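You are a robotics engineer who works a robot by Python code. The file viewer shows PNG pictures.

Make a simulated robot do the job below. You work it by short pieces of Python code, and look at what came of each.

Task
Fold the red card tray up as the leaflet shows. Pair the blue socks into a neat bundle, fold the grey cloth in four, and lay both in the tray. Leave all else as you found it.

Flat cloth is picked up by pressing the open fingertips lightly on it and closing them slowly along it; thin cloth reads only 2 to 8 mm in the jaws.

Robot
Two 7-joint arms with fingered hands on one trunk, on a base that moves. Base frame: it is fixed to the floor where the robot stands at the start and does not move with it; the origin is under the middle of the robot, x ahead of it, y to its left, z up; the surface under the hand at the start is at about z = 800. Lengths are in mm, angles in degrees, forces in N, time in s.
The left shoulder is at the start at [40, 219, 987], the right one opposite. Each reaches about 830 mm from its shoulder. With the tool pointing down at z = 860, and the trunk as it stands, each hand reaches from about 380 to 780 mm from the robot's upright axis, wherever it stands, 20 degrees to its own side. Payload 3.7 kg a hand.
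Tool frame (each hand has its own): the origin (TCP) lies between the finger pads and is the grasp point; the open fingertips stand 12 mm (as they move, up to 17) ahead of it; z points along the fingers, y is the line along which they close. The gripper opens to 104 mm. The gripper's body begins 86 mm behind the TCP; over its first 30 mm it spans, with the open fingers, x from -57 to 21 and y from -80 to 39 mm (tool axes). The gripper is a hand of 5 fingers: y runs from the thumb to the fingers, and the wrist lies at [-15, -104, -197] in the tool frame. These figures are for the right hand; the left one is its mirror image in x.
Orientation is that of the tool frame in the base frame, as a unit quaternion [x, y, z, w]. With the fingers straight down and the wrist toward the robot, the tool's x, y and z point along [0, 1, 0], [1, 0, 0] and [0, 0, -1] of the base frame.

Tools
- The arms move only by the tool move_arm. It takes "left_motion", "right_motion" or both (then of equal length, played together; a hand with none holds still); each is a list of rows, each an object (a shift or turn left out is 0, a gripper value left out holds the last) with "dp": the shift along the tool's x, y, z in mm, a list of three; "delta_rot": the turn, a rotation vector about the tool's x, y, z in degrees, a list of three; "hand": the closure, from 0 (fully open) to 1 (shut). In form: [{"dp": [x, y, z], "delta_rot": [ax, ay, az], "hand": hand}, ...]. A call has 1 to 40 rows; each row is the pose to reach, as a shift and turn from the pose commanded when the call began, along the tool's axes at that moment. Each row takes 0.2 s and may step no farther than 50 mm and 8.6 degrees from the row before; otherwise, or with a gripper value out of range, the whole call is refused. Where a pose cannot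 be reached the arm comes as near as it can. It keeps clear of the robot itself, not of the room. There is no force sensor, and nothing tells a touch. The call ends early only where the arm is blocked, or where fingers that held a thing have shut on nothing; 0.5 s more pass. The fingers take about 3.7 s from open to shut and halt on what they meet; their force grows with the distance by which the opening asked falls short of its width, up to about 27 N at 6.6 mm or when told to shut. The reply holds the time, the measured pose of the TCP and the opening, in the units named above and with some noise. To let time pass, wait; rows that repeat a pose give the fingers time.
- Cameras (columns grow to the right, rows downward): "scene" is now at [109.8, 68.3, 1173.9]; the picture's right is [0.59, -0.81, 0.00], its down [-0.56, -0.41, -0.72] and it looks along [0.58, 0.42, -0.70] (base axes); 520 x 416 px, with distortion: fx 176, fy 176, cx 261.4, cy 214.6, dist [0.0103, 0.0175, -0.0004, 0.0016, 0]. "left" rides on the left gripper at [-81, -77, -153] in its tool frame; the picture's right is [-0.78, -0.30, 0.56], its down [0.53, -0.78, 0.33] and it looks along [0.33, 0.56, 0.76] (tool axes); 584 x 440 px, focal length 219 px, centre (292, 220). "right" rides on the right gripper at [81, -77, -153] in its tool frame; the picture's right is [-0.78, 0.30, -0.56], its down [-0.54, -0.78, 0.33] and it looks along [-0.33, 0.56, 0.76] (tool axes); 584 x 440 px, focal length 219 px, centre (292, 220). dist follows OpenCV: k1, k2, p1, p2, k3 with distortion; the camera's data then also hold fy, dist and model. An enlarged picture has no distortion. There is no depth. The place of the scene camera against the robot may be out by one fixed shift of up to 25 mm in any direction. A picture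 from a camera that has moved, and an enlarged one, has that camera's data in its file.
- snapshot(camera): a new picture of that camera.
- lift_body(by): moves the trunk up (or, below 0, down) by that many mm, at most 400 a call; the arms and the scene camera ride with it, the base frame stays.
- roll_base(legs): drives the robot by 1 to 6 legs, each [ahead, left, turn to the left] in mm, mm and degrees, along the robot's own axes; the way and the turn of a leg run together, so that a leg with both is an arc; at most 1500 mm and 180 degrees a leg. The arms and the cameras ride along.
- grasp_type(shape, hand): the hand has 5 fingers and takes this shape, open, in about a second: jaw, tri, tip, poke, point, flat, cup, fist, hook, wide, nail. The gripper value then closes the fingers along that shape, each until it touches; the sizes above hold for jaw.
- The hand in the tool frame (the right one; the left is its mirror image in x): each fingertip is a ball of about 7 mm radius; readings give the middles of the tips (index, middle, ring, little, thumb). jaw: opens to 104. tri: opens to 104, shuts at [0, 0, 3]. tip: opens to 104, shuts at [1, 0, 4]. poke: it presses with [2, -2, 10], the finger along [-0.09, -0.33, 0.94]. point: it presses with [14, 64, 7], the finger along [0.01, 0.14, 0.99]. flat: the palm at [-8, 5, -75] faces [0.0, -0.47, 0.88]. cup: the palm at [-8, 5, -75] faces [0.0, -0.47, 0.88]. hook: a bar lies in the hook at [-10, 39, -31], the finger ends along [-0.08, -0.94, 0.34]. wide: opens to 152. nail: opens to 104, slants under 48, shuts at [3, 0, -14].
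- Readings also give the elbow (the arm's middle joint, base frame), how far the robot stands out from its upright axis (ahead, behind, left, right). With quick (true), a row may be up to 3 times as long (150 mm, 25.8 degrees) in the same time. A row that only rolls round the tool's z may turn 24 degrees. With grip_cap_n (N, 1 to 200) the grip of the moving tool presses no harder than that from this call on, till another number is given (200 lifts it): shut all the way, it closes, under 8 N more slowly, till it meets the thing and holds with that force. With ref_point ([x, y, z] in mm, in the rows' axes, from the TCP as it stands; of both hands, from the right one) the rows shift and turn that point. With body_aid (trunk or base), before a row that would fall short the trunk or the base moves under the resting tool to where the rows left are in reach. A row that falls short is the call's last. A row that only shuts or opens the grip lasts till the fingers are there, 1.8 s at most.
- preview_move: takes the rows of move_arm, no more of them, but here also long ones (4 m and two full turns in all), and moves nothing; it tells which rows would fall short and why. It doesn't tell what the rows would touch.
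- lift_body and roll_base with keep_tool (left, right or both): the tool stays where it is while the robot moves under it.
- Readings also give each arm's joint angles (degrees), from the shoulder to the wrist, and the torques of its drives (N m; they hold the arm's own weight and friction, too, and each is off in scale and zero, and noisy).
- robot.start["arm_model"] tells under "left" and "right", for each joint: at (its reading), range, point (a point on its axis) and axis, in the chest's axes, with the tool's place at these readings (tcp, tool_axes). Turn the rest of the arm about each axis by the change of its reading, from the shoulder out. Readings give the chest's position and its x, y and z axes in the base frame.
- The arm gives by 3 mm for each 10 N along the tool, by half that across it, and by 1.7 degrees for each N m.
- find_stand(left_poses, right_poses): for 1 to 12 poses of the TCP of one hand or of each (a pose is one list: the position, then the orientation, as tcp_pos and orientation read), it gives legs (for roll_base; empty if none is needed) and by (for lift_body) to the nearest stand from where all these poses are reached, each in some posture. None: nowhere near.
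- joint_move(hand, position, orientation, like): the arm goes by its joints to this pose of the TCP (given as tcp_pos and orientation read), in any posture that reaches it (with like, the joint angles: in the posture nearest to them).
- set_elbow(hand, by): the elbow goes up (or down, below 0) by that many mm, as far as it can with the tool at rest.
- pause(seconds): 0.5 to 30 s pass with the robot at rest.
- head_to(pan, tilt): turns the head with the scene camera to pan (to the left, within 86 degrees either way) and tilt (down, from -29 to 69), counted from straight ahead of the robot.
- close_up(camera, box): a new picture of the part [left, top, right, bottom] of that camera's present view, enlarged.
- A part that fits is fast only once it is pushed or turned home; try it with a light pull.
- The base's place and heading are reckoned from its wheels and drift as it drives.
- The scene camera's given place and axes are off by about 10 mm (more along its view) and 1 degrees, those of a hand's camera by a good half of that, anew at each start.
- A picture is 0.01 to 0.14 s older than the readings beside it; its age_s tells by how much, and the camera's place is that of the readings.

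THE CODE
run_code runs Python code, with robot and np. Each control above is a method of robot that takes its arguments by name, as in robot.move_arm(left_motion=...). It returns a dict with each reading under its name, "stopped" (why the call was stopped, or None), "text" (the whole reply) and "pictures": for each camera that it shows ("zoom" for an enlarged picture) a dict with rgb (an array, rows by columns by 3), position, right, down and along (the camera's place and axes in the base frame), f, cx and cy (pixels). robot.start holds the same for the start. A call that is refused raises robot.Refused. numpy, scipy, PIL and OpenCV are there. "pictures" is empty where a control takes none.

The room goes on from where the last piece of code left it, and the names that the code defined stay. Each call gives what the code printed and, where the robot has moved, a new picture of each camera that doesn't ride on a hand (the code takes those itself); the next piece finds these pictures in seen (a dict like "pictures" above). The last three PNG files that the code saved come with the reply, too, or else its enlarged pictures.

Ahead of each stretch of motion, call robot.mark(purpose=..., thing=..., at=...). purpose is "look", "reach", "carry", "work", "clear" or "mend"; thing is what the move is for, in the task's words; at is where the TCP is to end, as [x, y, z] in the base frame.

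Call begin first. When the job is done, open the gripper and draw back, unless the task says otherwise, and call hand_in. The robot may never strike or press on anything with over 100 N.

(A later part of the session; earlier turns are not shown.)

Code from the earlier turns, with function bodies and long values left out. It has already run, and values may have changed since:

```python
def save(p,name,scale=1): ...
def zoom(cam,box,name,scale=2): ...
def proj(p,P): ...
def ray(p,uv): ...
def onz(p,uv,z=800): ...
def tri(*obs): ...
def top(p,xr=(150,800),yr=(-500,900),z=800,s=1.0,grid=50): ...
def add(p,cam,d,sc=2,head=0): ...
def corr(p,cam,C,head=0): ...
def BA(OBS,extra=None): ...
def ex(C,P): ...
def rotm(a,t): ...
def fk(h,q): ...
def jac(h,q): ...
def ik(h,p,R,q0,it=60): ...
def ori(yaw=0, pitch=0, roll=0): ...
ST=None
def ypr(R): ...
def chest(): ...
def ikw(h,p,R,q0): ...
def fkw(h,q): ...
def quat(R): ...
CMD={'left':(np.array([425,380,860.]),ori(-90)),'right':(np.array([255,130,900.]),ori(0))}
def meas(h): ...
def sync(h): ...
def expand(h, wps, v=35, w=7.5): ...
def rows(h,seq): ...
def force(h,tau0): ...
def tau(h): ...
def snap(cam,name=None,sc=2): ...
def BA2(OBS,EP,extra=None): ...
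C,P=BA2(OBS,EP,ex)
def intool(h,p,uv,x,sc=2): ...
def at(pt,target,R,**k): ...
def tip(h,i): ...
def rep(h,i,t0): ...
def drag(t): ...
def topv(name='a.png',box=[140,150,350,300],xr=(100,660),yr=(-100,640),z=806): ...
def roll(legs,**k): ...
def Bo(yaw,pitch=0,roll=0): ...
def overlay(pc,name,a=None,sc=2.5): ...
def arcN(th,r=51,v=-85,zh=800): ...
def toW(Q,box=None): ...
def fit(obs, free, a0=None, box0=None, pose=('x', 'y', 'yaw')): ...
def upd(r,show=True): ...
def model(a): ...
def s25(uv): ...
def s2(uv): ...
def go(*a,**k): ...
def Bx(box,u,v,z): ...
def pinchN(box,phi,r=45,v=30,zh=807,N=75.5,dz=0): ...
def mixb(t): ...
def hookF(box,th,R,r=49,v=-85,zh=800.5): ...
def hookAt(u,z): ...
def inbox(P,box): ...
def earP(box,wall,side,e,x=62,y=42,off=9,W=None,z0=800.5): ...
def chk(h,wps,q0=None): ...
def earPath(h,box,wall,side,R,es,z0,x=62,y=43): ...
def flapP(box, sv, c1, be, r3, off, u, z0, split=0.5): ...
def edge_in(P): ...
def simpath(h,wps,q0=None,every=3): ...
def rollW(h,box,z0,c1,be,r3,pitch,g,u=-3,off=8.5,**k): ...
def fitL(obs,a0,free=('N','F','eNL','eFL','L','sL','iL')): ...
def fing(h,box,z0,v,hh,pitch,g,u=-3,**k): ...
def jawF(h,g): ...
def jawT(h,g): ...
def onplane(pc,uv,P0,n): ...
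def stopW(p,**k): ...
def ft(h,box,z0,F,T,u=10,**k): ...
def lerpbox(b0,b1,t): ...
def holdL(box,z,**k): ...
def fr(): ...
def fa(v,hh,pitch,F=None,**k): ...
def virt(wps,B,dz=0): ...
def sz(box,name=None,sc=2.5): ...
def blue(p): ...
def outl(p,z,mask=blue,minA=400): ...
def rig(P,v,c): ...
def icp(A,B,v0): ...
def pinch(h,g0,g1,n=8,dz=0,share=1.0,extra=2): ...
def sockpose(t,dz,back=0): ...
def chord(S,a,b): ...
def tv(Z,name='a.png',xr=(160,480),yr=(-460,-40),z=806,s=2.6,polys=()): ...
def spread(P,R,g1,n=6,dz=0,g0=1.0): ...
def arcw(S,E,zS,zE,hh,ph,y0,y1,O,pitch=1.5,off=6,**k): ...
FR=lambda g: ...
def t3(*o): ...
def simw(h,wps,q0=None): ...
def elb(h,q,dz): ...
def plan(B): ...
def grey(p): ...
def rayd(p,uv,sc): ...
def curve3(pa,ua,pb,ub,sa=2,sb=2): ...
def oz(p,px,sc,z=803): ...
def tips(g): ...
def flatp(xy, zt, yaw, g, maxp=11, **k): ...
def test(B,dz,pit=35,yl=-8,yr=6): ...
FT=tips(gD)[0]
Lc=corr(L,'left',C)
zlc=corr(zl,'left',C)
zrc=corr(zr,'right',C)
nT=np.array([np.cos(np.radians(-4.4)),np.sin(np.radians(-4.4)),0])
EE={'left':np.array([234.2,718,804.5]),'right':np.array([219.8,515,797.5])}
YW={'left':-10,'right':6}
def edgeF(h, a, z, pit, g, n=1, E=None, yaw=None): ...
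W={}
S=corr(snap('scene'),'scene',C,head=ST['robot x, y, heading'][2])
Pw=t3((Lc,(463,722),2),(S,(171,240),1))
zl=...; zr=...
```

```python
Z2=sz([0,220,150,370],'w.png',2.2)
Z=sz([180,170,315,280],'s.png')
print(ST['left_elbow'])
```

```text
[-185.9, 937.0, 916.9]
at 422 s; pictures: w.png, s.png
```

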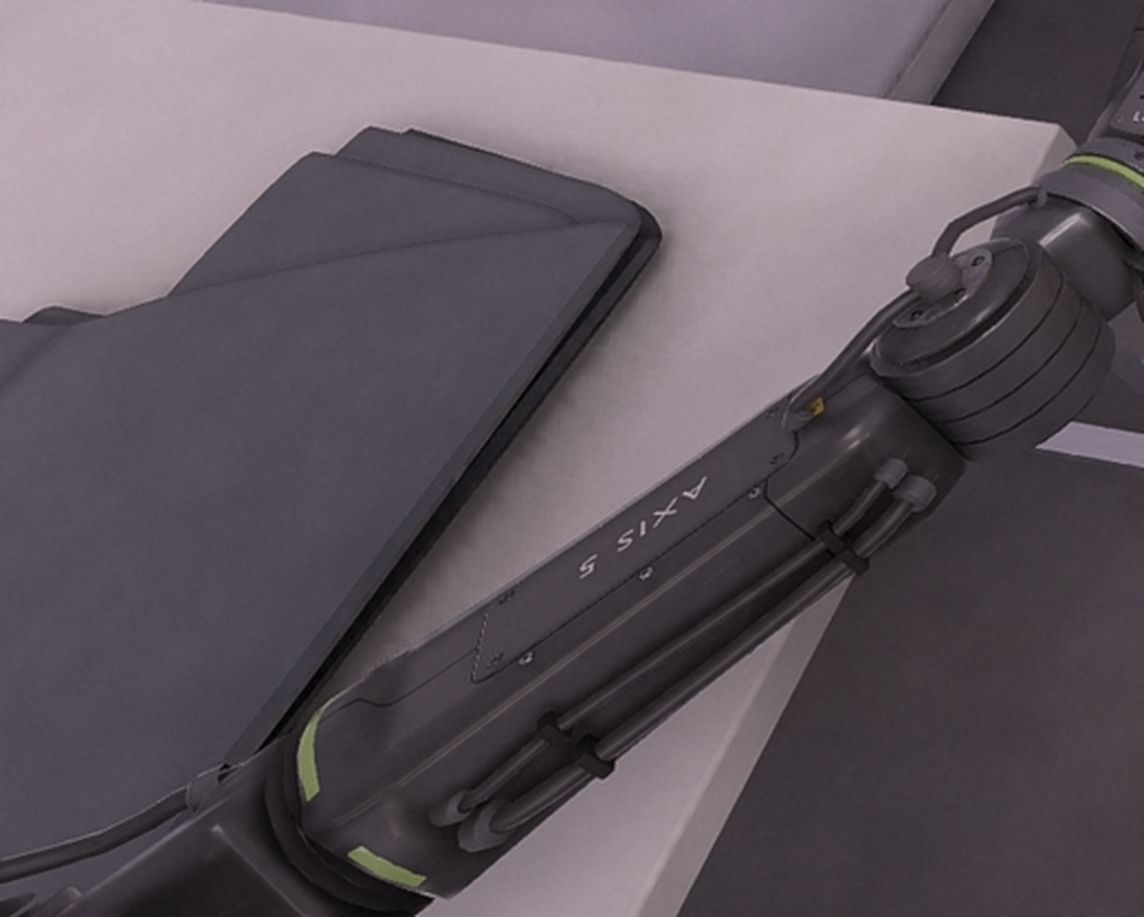

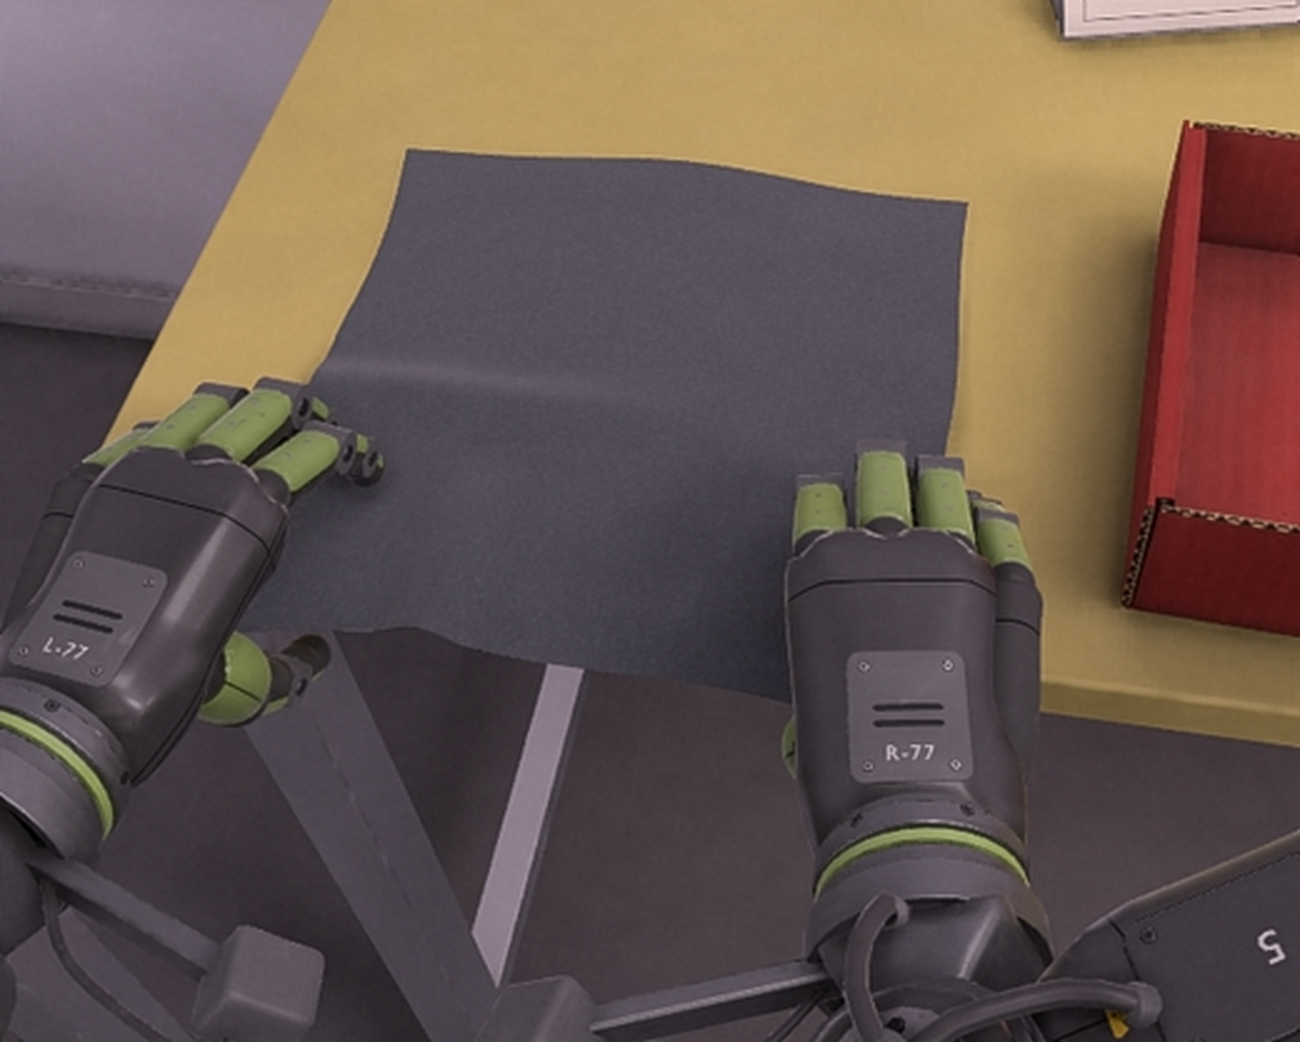

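```python
def edgeT(h,a,z,pit,g,n=1,E=None,yaw=None):
    R=ori(YW[h] if yaw is None else yaw,pit); T=tips(g)[1] if g<0.9 else np.array([0,np.interp(g,[0.88,1],[-14,-8]),1.4]); E=EE[h] if E is None else E
    return at(T,E+a*nT+[0,0,z],R,g=g,n=n)
prof=[(0.5,-11.5,-25),(0.55,-12,-22.5),(0.6,-13,-20),(0.65,-13.5,-17),(0.7,-14,-14),(0.75,-14,-11),(0.8,-14,-8),(0.85,-13,-5),(0.9,-12,-2),(0.95,-11,1),(1.0,-10,4),(1.0,-10,5),(1.0,-10,5)]
robot.mark(purpose='reach',thing='grey cloth',at=[228,717,815])
r=go(left=[edgeT('left',a,z+0.8,38,g) for g,a,z in prof],right=[edgeT('right',a-0.5,z,38,g) for g,a,z in prof],grip_cap_n=9)
print(ST['left_fingertips'],ST['right_fingertips'])
zl=zoom('left',[255,215,355,305],'zl.png',2); zr=zoom('right',[229,215,329,305],'zr.png',2)
Z=sz([180,170,315,280],'s.png')
```

```text
left [229.4 718.4 816.1] err [-0.2  0.6 -0.2] ypr [-9.8 37.8 -0.1] w 0.0 q [ -1.  51. -33. 124. -24. -33.  68.]
right [215.2 516.5 808.9] err [0.5 0.1 0.4] ypr [ 6.7 37.9 -0.1] w 0.0 q [  63.   17. -117.  117.  -19. -105.  111.]
t 424.6
[[-7.0, 4.3, 4.9], [11.2, 2.9, 5.1], [28.8, 0.6, 0.3], [41.7, 2.3, -12.3], [-0.1, -9.2, 4.7]] [[6.5, 1.9, 4.2], [-10.9, 2.7, 5.9], [-28.2, -0.6, 0.4], [-42.7, 2.1, -11.6], [-1.4, -11.4, 4.1]]
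at 425 s; pictures: scene, zl.png, zr.png, s.png
```

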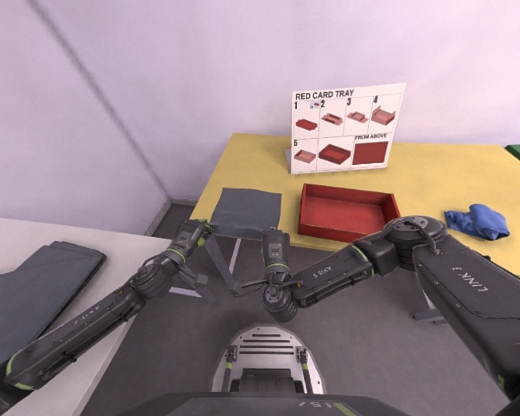

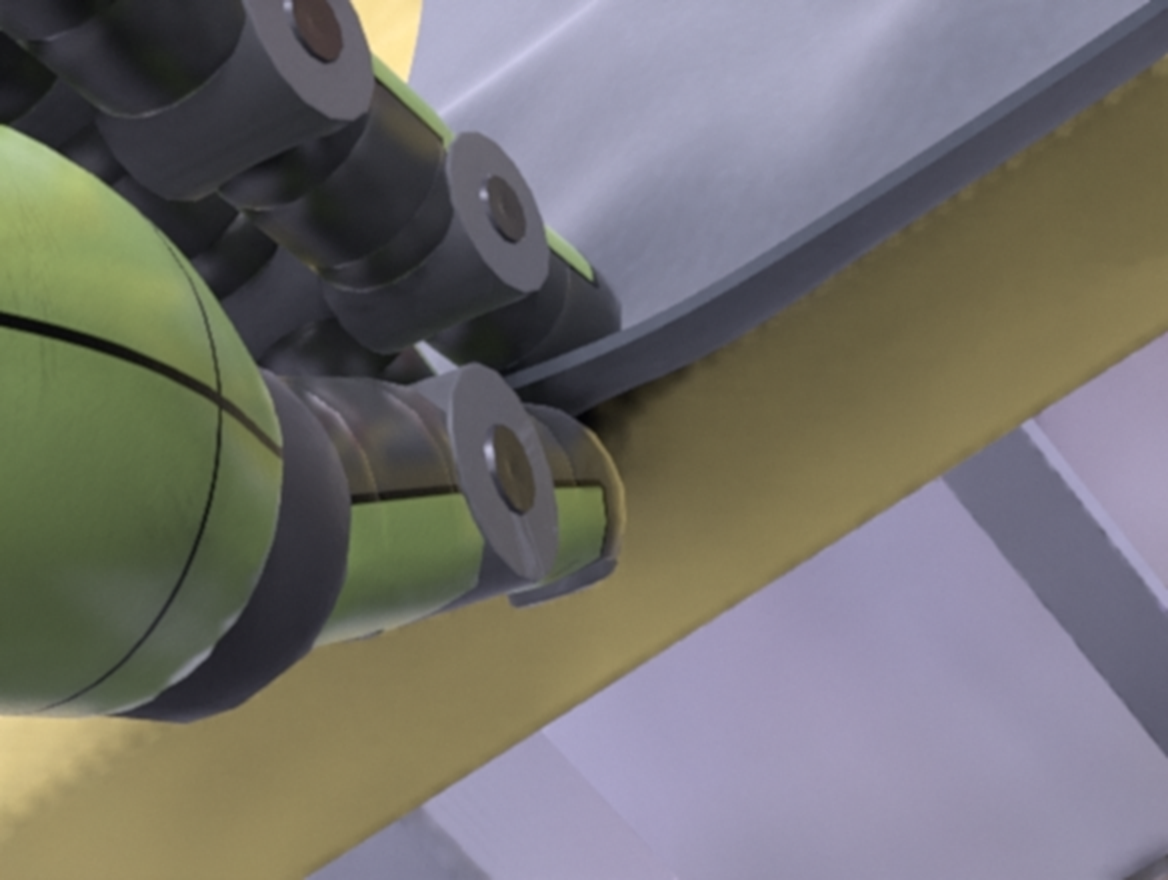

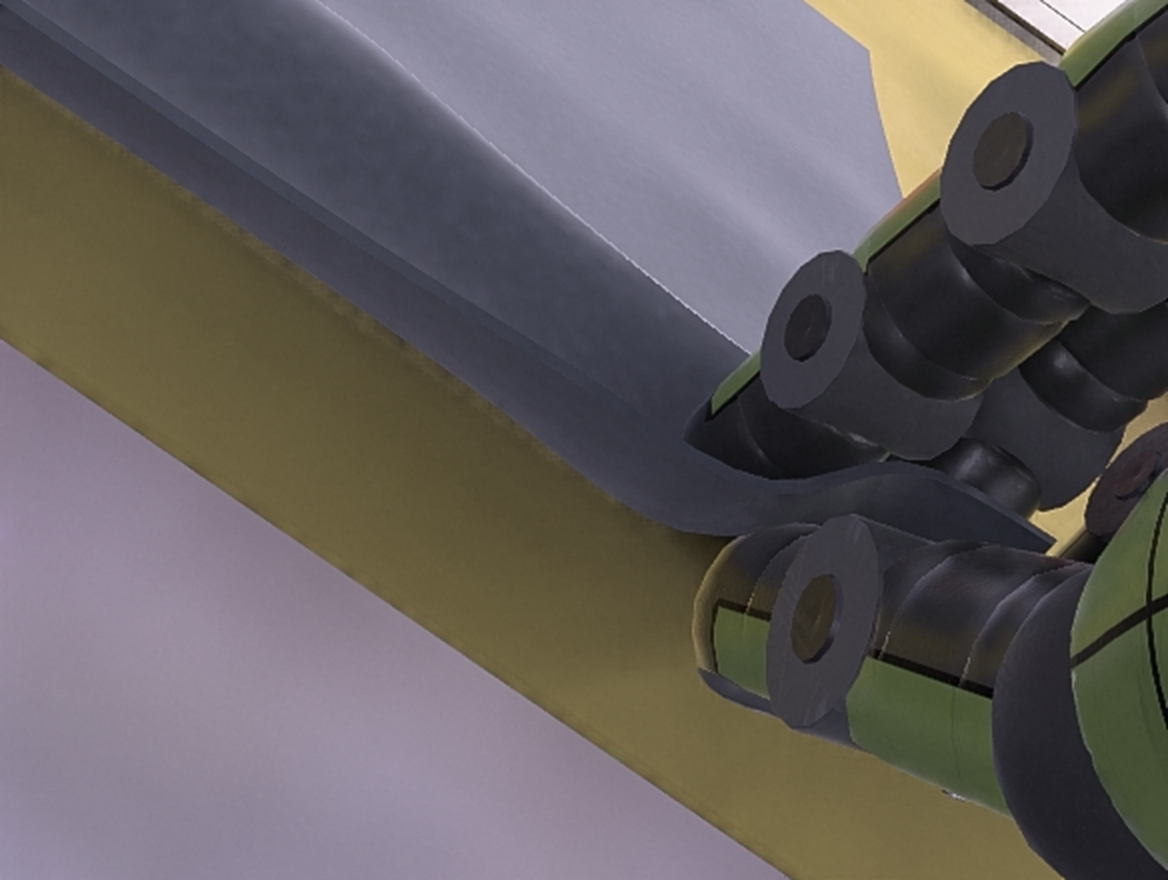

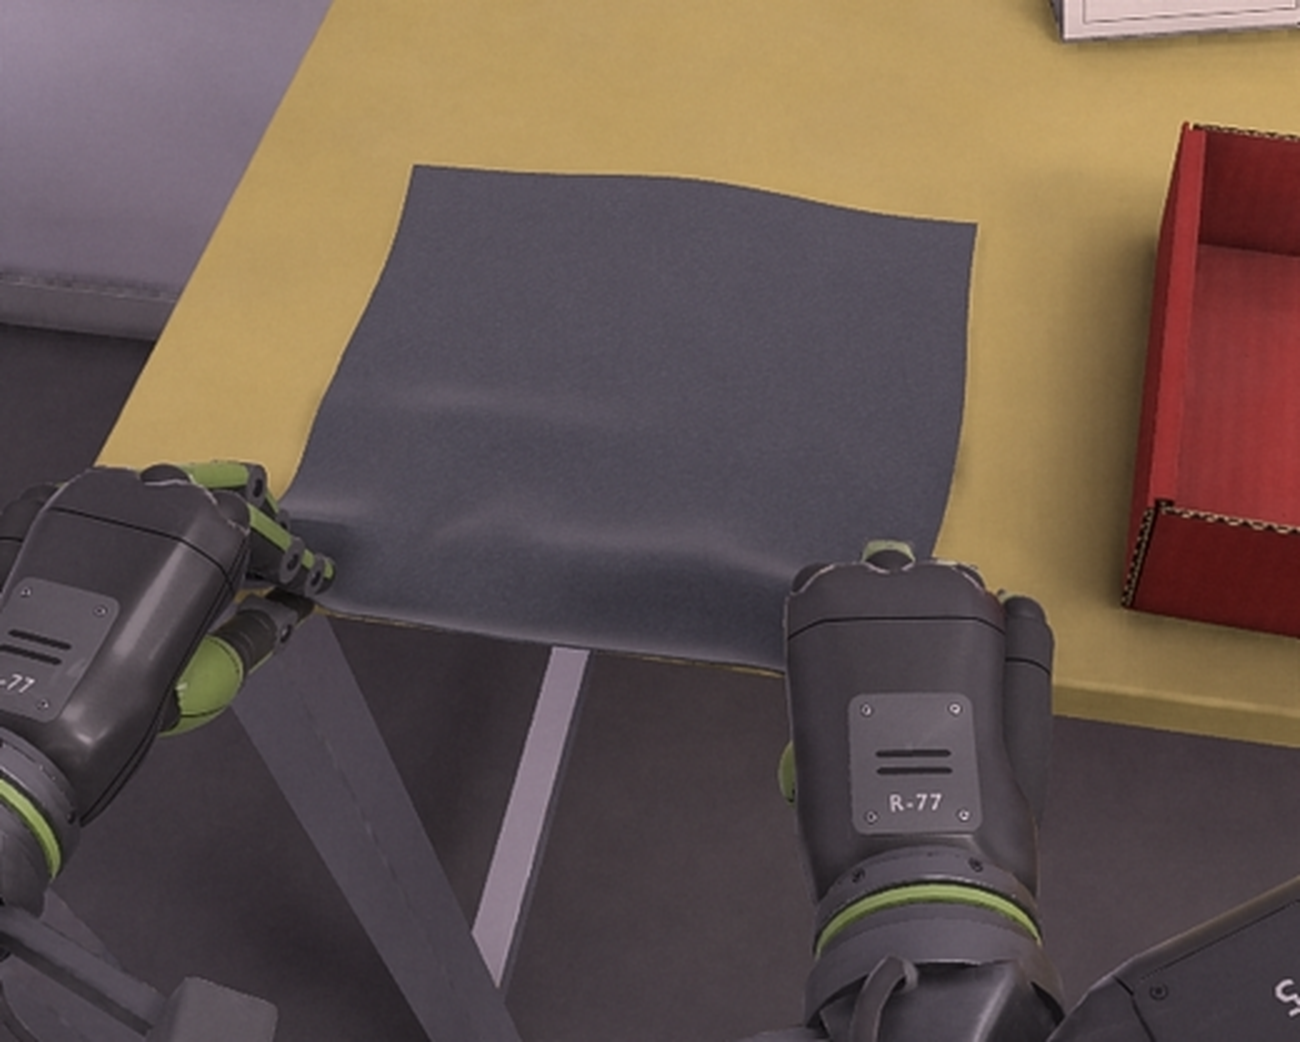

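```python
FL=oz(Z,(413,165),2.5,804); FR=oz(Z,(977,224),2.5,804); print(FL,FR)
GP=np.array([0,-3,4.5])
P0={h:CMD[h][0]+CMD[h][1]@GP for h in CMD}; print(P0)
e=(FL-FR)/np.linalg.norm(FL-FR); f=np.array([e[1],-e[0]]); print(e,f,np.linalg.norm(FL-FR), np.linalg.norm((P0['left']-P0['right'])[:2]))
ZT={'left':804.5,'right':797.5}
END={'left':FL-e*18-f*16,'right':FR+e*25-f*16}; print(END,np.linalg.norm(END['left']-END['right']))
# (share of the way, height, pitch)
arc=[(0.01,14,37),(0.05,28,33),(0.11,44,29),(0.18,60,24),(0.25,76,19),(0.33,91,14),(0.42,102,9),(0.51,106,5),(0.60,104,2),(0.69,97,-1),(0.77,87,-4),(0.84,74,-7),(0.90,58,-9),(0.94,43,-10),(0.96,32,-10)]
W={}
for h in CMD:
    W[h]=[at(GP,np.r_[P0[h][:2]+(END[h]-P0[h][:2])*t,ZT[h]+z],ori(YW[h]+(1 if h=='left' else -1)*t,pt),n=1) for t,z,pt in arc]
    simpath(h,W[h],every=7)
r=go(left=W['left'],right=W['right'],preview=True)
```

```text
[447.1 720.7] [428.  473.3]
{'left': array([230. , 717.8, 810.9]), 'right': array([215.1, 516.4, 803.1])}
[0.1 1. ] [ 1.  -0.1] 248.13619244277933 201.88099460628553
{'left': array([429.8, 704. ]), 'right': array([414. , 499.5])} 205.13619244277928
0 [232. 718. 824.] [  1.  52. -34. 125. -21. -35.  67.] elbow [-192.  953.  936.] err 0.0
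7 [334. 710. 915.] [ 56.  42. -51. 104.  45. -74.  34.] elbow [   5.  926. 1012.] err 0.0
14 [425. 704. 840.] [ 66.  20. -56.  57.  51. -71.  14.] elbow [  84.  827. 1027.] err 0.0
0 [217. 516. 817.] [  64.   17. -115.  118.  -17. -106.  110.] elbow [132. 223. 995.] err 0.0
7 [319. 508. 908.] [ 81.  24. -88. 104.  40. -84.  82.] elbow [ 157.  191. 1094.] err 0.0
14 [410. 500. 833.] [ 78.  13. -86.  63.  57. -69.  56.] elbow [ 163.  249. 1072.] err 0.0
every row is in reach
left fingertips at the last pose, as now bent (base frame): [[427.0, 698.0, 835.0], [429.0, 716.0, 835.0], [430.0, 732.0, 840.0], [436.0, 745.0, 851.0], [417.0, 707.0, 837.0]]
right fingertips at the last pose, as now bent (base frame): [[411.0, 509.0, 829.0], [412.0, 491.0, 828.0], [412.0, 474.0, 833.0], [418.0, 459.0, 845.0], [401.0, 501.0, 831.0]]
at 425 s; pictures: scene
```

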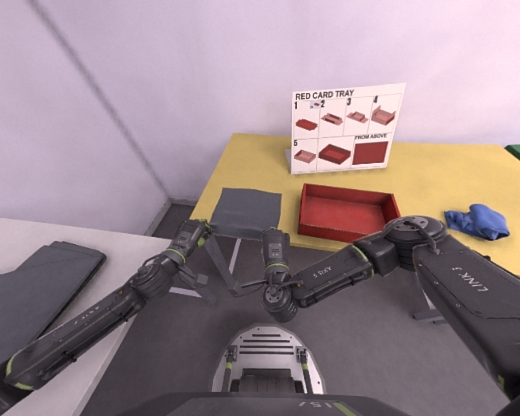

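```python
END={'left':FL-e*19-f*16,'right':FR+e*26-f*16}
for h in CMD:
    W[h]=[at(GP,np.r_[P0[h][:2]+(END[h]-P0[h][:2])*t,ZT[h]+z],ori(YW[h]+(1 if h=='left' else -1)*t,pt),n=1) for t,z,pt in arc]
robot.mark(purpose='work',thing='grey cloth',at=[425,704,840])
r=go(left=W['left'],right=W['right'])
print(ST['left_fingertips'],ST['right_fingertips'])
Z=sz([180,150,315,260],'s.png')
L=snap('left','l.png'); Rr=snap('right','r.png')
```

```text
left [425.3 702.8 839.4] err [-0.1 -0.2 -1. ] ypr [ -9.3 -10.2  -0.2] w 0.0 q [ 66.  20. -55.  58.  50. -72.  14.]
right [410.6 503.3 834.9] err [0.8 1.9 1.5] ypr [ 5.2 -9.7  0.3] w 0.0 q [ 78.  13. -86.  64.  56. -70.  56.]
t 428.6
[[-5.7, 3.3, 3.7], [11.2, 2.6, 4.7], [28.8, 0.6, 0.3], [41.7, 2.3, -12.3], [1.3, -8.2, 4.2]] [[8.2, 3.2, 4.5], [-10.3, 0.7, 3.8], [-28.2, -0.6, 0.4], [-42.7, 2.1, -11.6], [-0.1, -7.7, 3.3]]
at 429 s; pictures: scene, s.png, l.png, r.png
```

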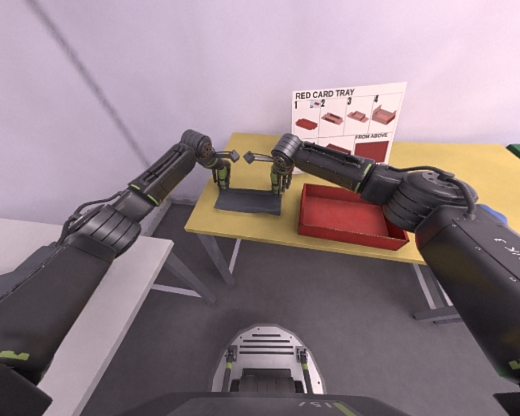

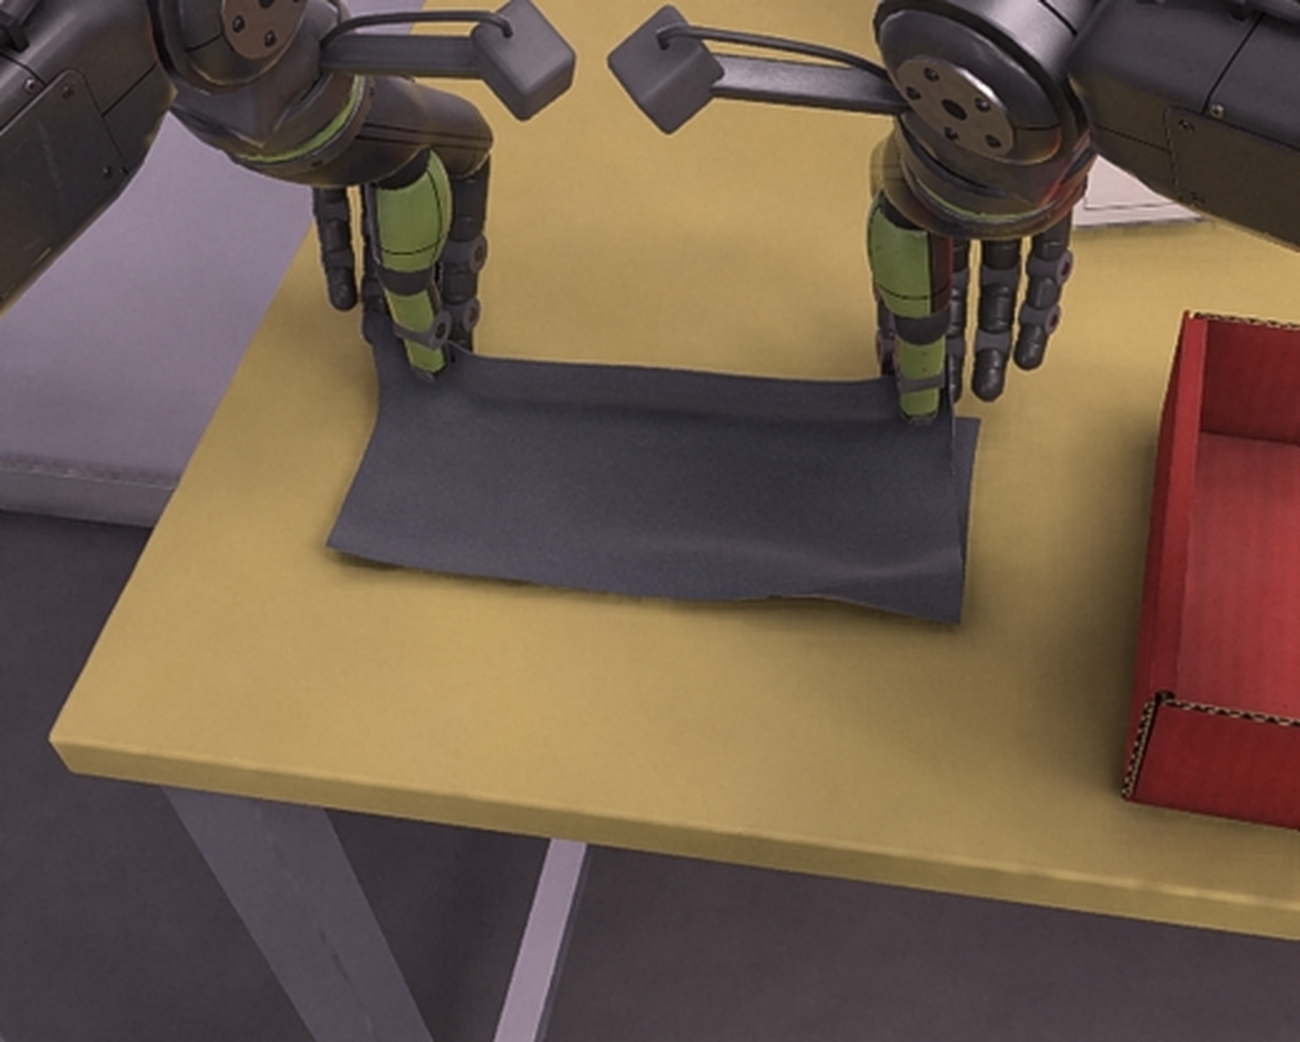

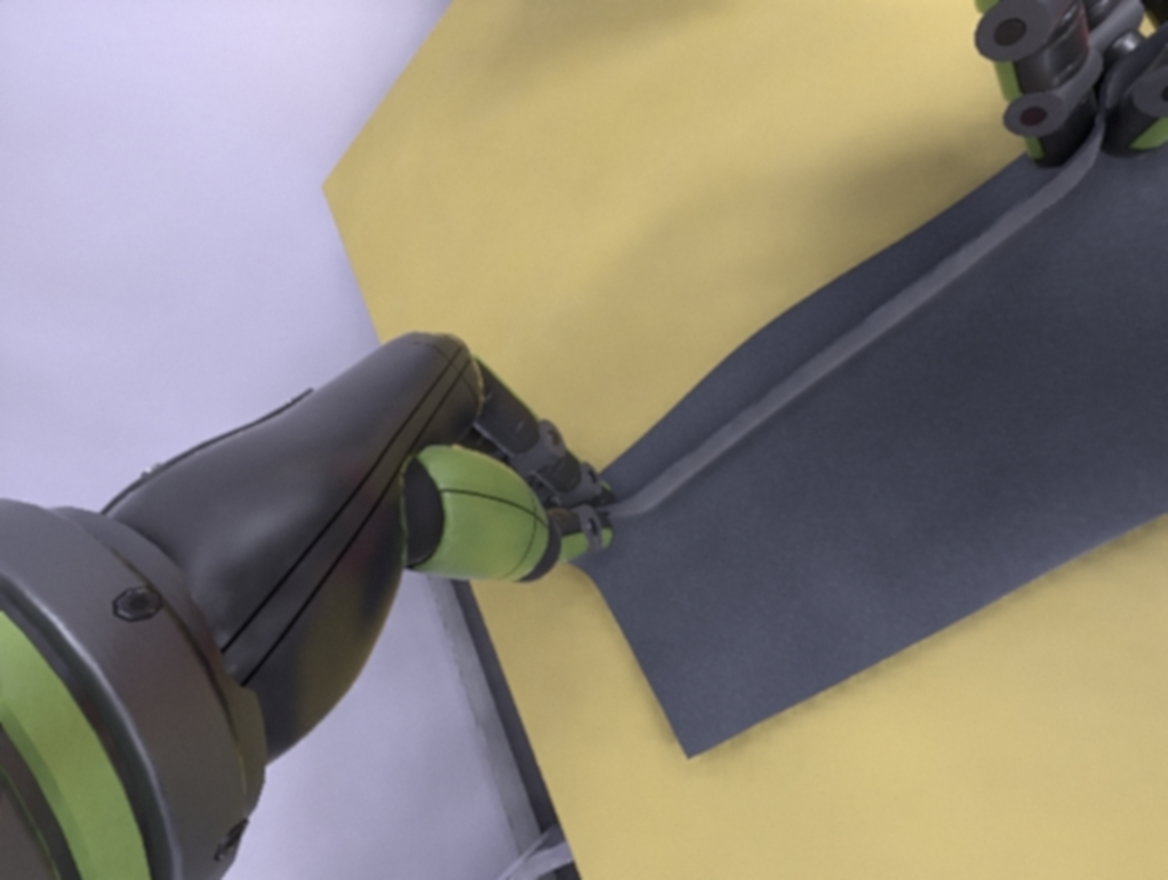

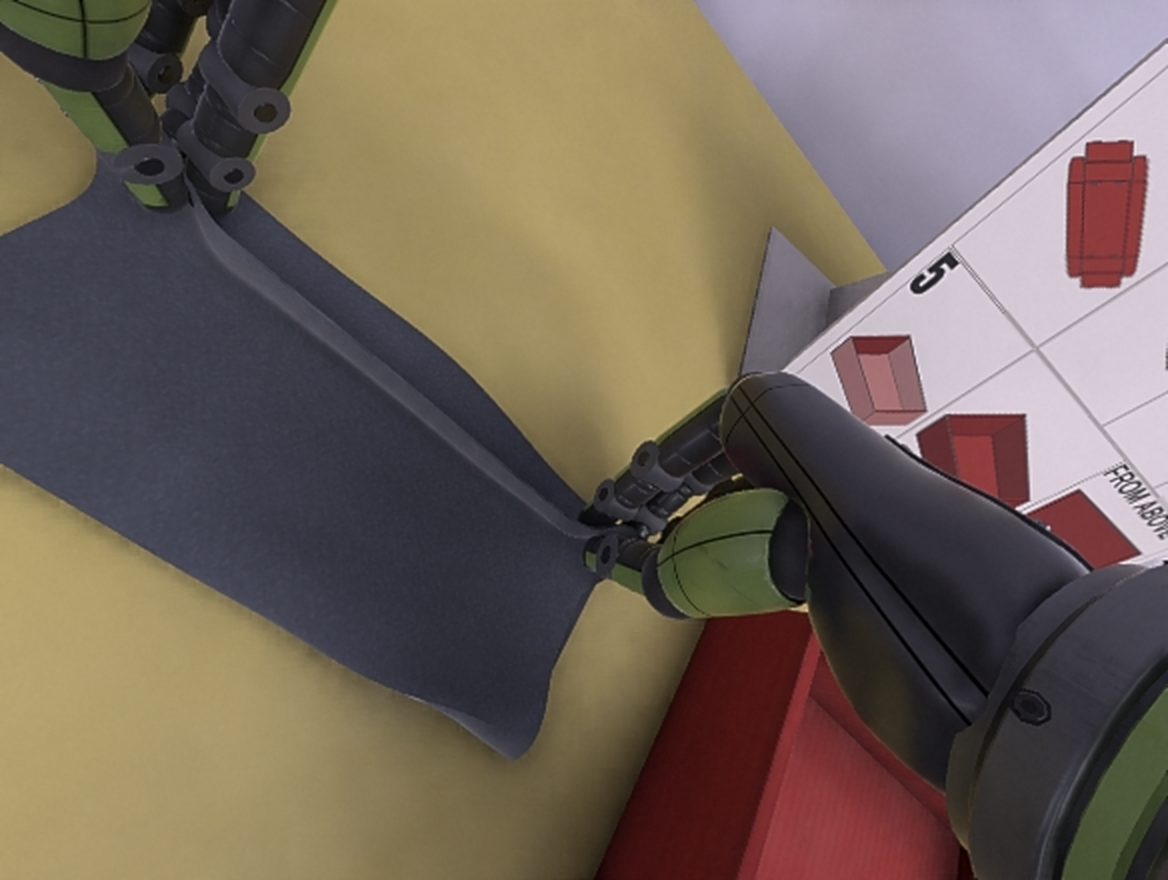

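```python
Lc=corr(L,'left',C); Rc=corr(Rr,'right',C)
print('FR',oz(Z,(979,419),2.5,804),'foldL',t3((Z,(328,546),2.5),(Lc,(690,757),2)),oz(Z,(328,546),2.5,810),'foldR',t3((Z,(960,623),2.5),(Rc,(517,760),2)),oz(Z,(960,623),2.5,810))
print('fold mid',oz(Z,(640,596),2.5,808))
print('far edge L cam',[oz(Lc,p,2,806) for p in[(605,470),(760,330),(1020,160)]],'R cam',[oz(Rc,p,2,799) for p in[(245,192),(450,357),(580,500)]])
zl=zoom('left',[250,205,380,335],'zl.png',2); zr=zoom('right',[220,215,350,345],'zr.png',2)
Z3=sz([205,170,290,225],'s.png')
```

```text
FR [424.7 472.5] foldL [335. 729. 808.] [332.6 726.8] foldR [316. 477. 807.] [312.6 478.2]
fold mid [318.2 600.9]
far edge L cam [array([451.2, 692.6]), array([451.4, 597. ]), array([432.6, 496.5])] R cam [array([450.9, 705.7]), array([449.1, 600.6]), array([429.6, 503.8])]
at 429 s; pictures: zl.png, zr.png, s.png
```

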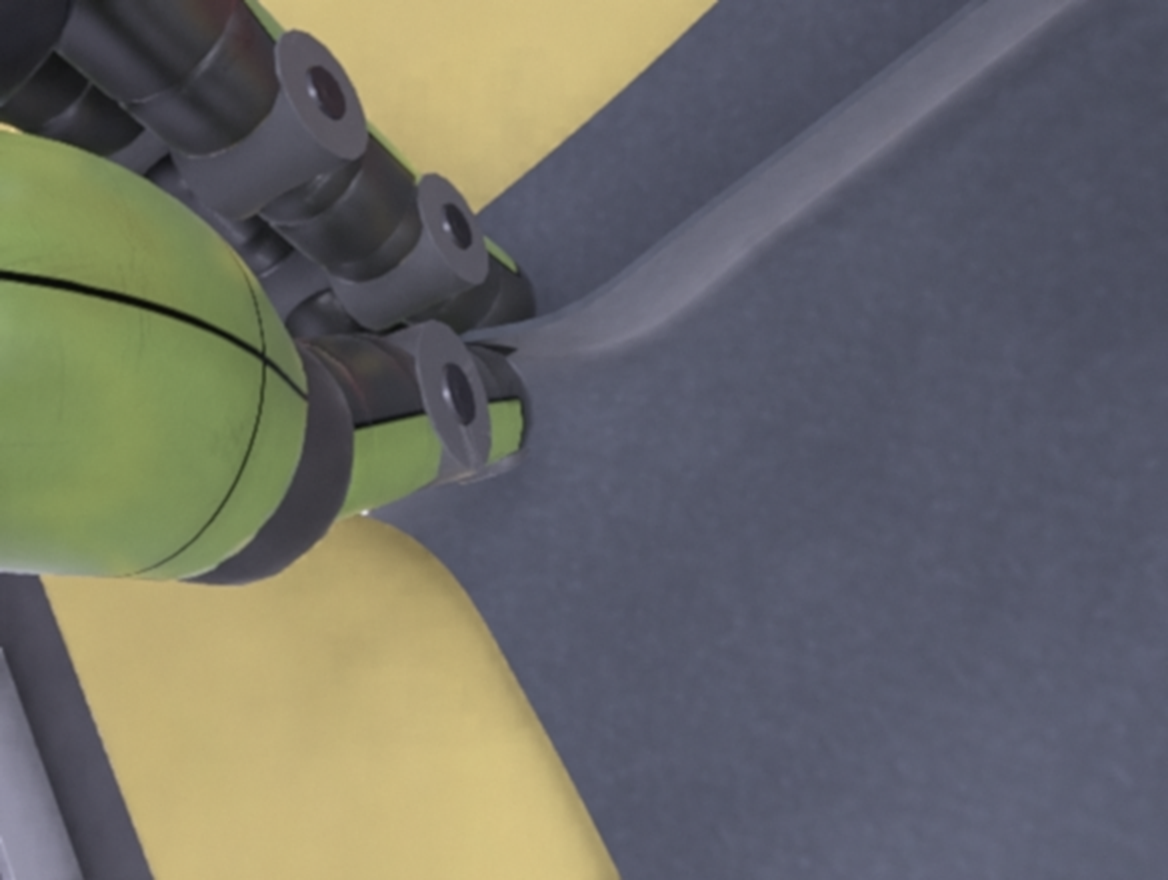

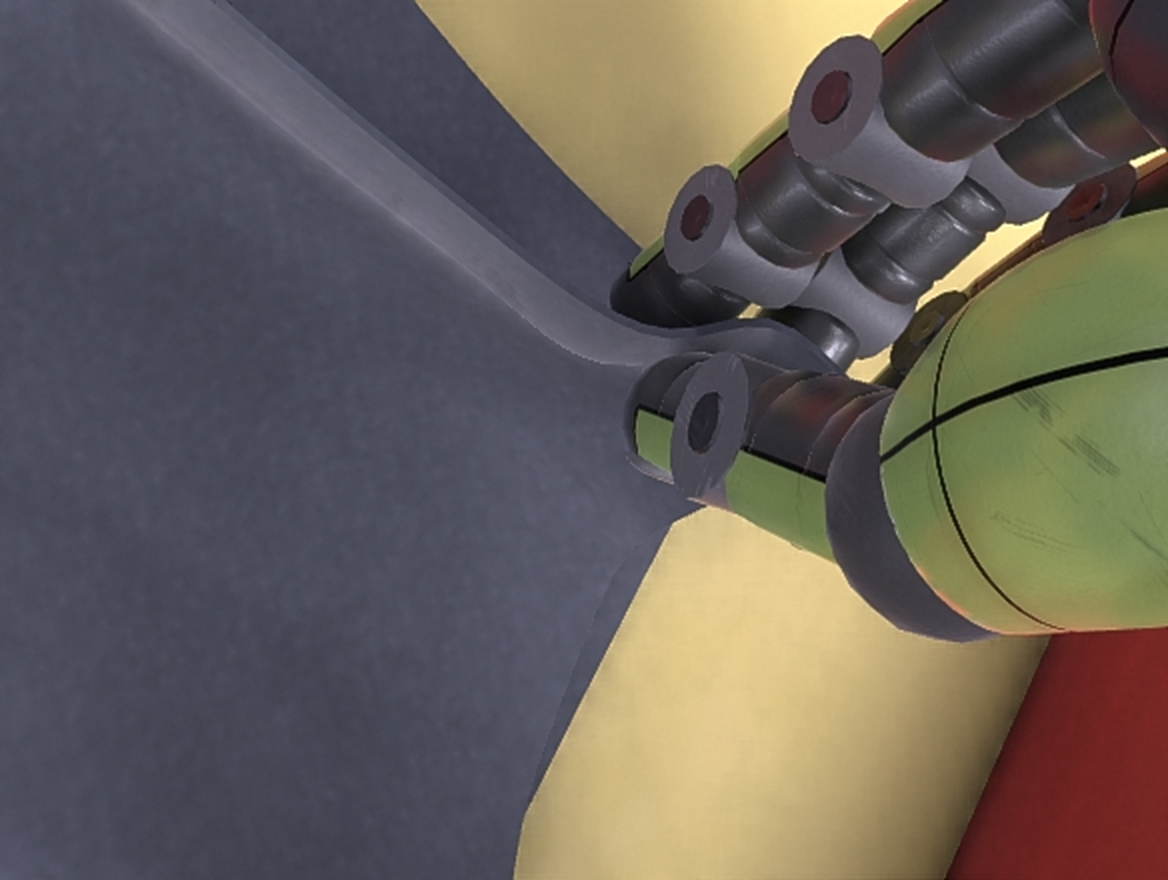

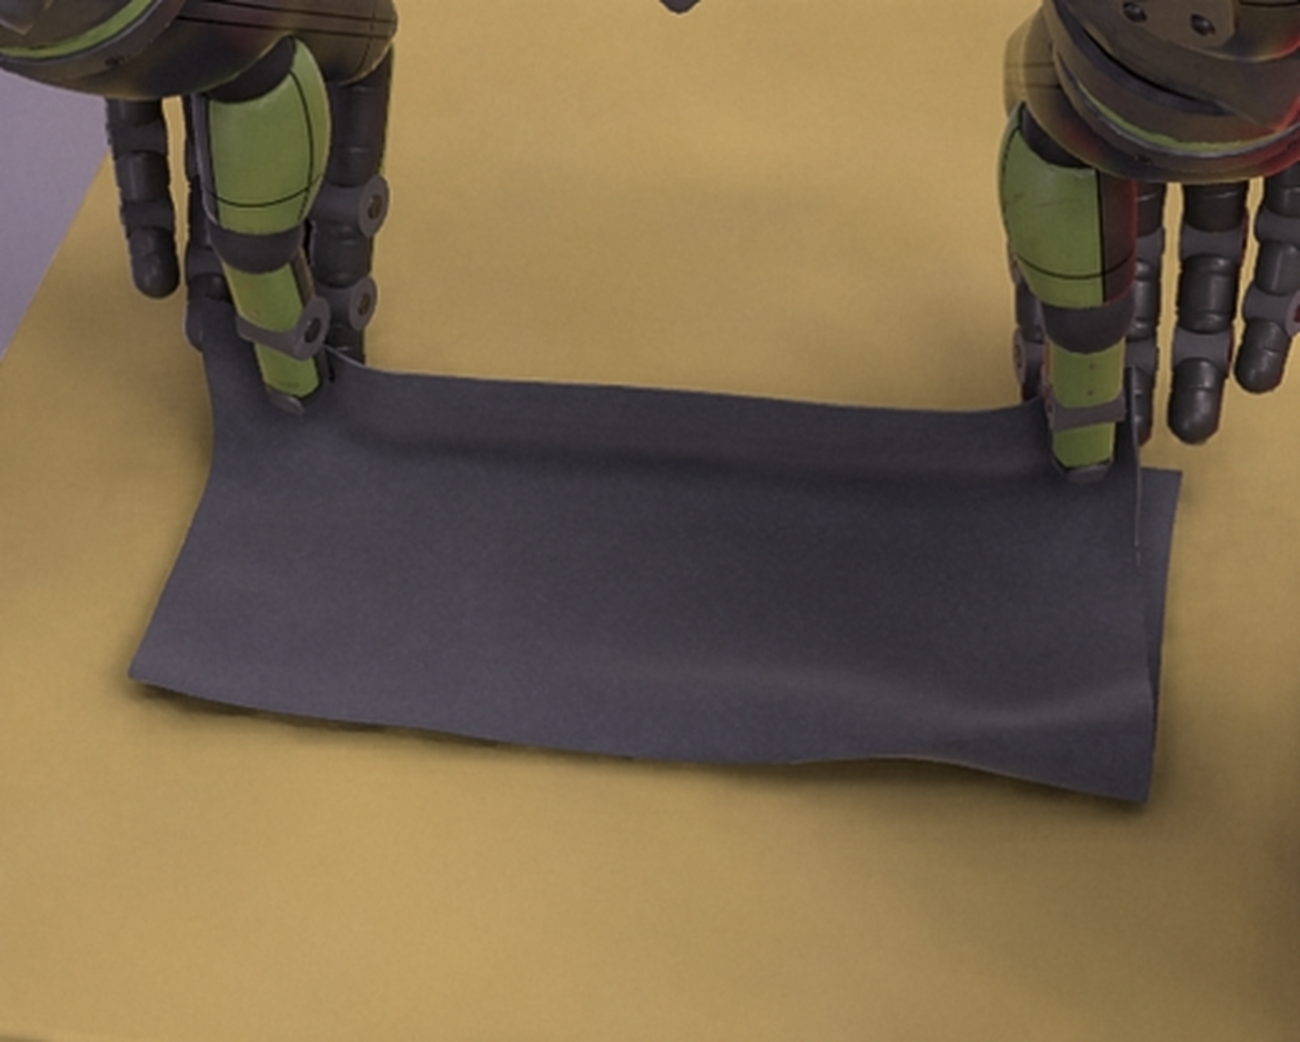

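```python
E2={'left':END['left']-e*6+f*0,'right':END['right']-e*6.5-f*2}
W={}
for h in CMD:
    yw=YW[h]+(1 if h=='left' else -1); dz=0.8 if h=='left' else -1
    w=[at(GP,np.r_[E2[h]-f*2,ZT[h]+22+dz],ori(yw,-11),n=1),at(GP,np.r_[E2[h],ZT[h]+14+dz],ori(yw,-11),n=2)]
    T0=E2[h]-f*6
    for g,d,z,pt in[(0.95,0,15,-10),(0.9,0,15,-8),(0.85,2,14.5,-6),(0.8,7,14,-4),(0.75,13,14,-2),(0.72,19,15,0),(0.72,24,22,0),(0.72,24,45,0)]:
        T=tips(g)[1] if g<0.9 else np.array([0,np.interp(g,[0.88,1],[-14,-9]),2])
        w.append(at(T,np.r_[T0+f*d,ZT[h]+z+dz],ori(yw,pt),g=g,n=1))
    W[h]=w; simpath(h,w,every=20)
robot.mark(purpose='work',thing='grey cloth',at=[430,698,822])
r=go(left=W['left'][:2],right=W['right'][:2],show=False)
robot.mark(purpose='clear',thing='grey cloth',at=[468,694,852])
r=go(left=W['left'][2:],right=W['right'][2:])
Z=sz([195,160,305,235],'s.png')
L=snap('left','l.png'); Rr=snap('right','r.png')
```

```text
0 [431. 697. 831.] [ 66.  18. -55.  53.  50. -71.  13.] elbow [  91.  814. 1025.] err 0.0
10 [469. 692. 853.] [ 66.  18. -54.  54.  47. -61.  14.] elbow [  91.  815. 1025.] err 0.0
0 [413. 495. 822.] [ 77.  13. -86.  62.  57. -69.  54.] elbow [ 164.  249. 1066.] err 0.0
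10 [452. 495. 844.] [ 78.  14. -87.  63.  48. -63.  59.] elbow [ 165.  244. 1072.] err 0.0
left [469.7 693.  851.5] err [ 0.3  0.9 -1.4] ypr [-9.2 -0.2  0.1] w 30.3 q [ 66.  17. -54.  54.  46. -62.  14.]
right [452.7 495.7 844.7] err [0.8 1.  0.6] ypr [5.1 0.2 0.2] w 27.6 q [ 78.  14. -87.  63.  48. -62.  59.]
t 432.4
at 432 s; pictures: scene, s.png, l.png, r.png
```

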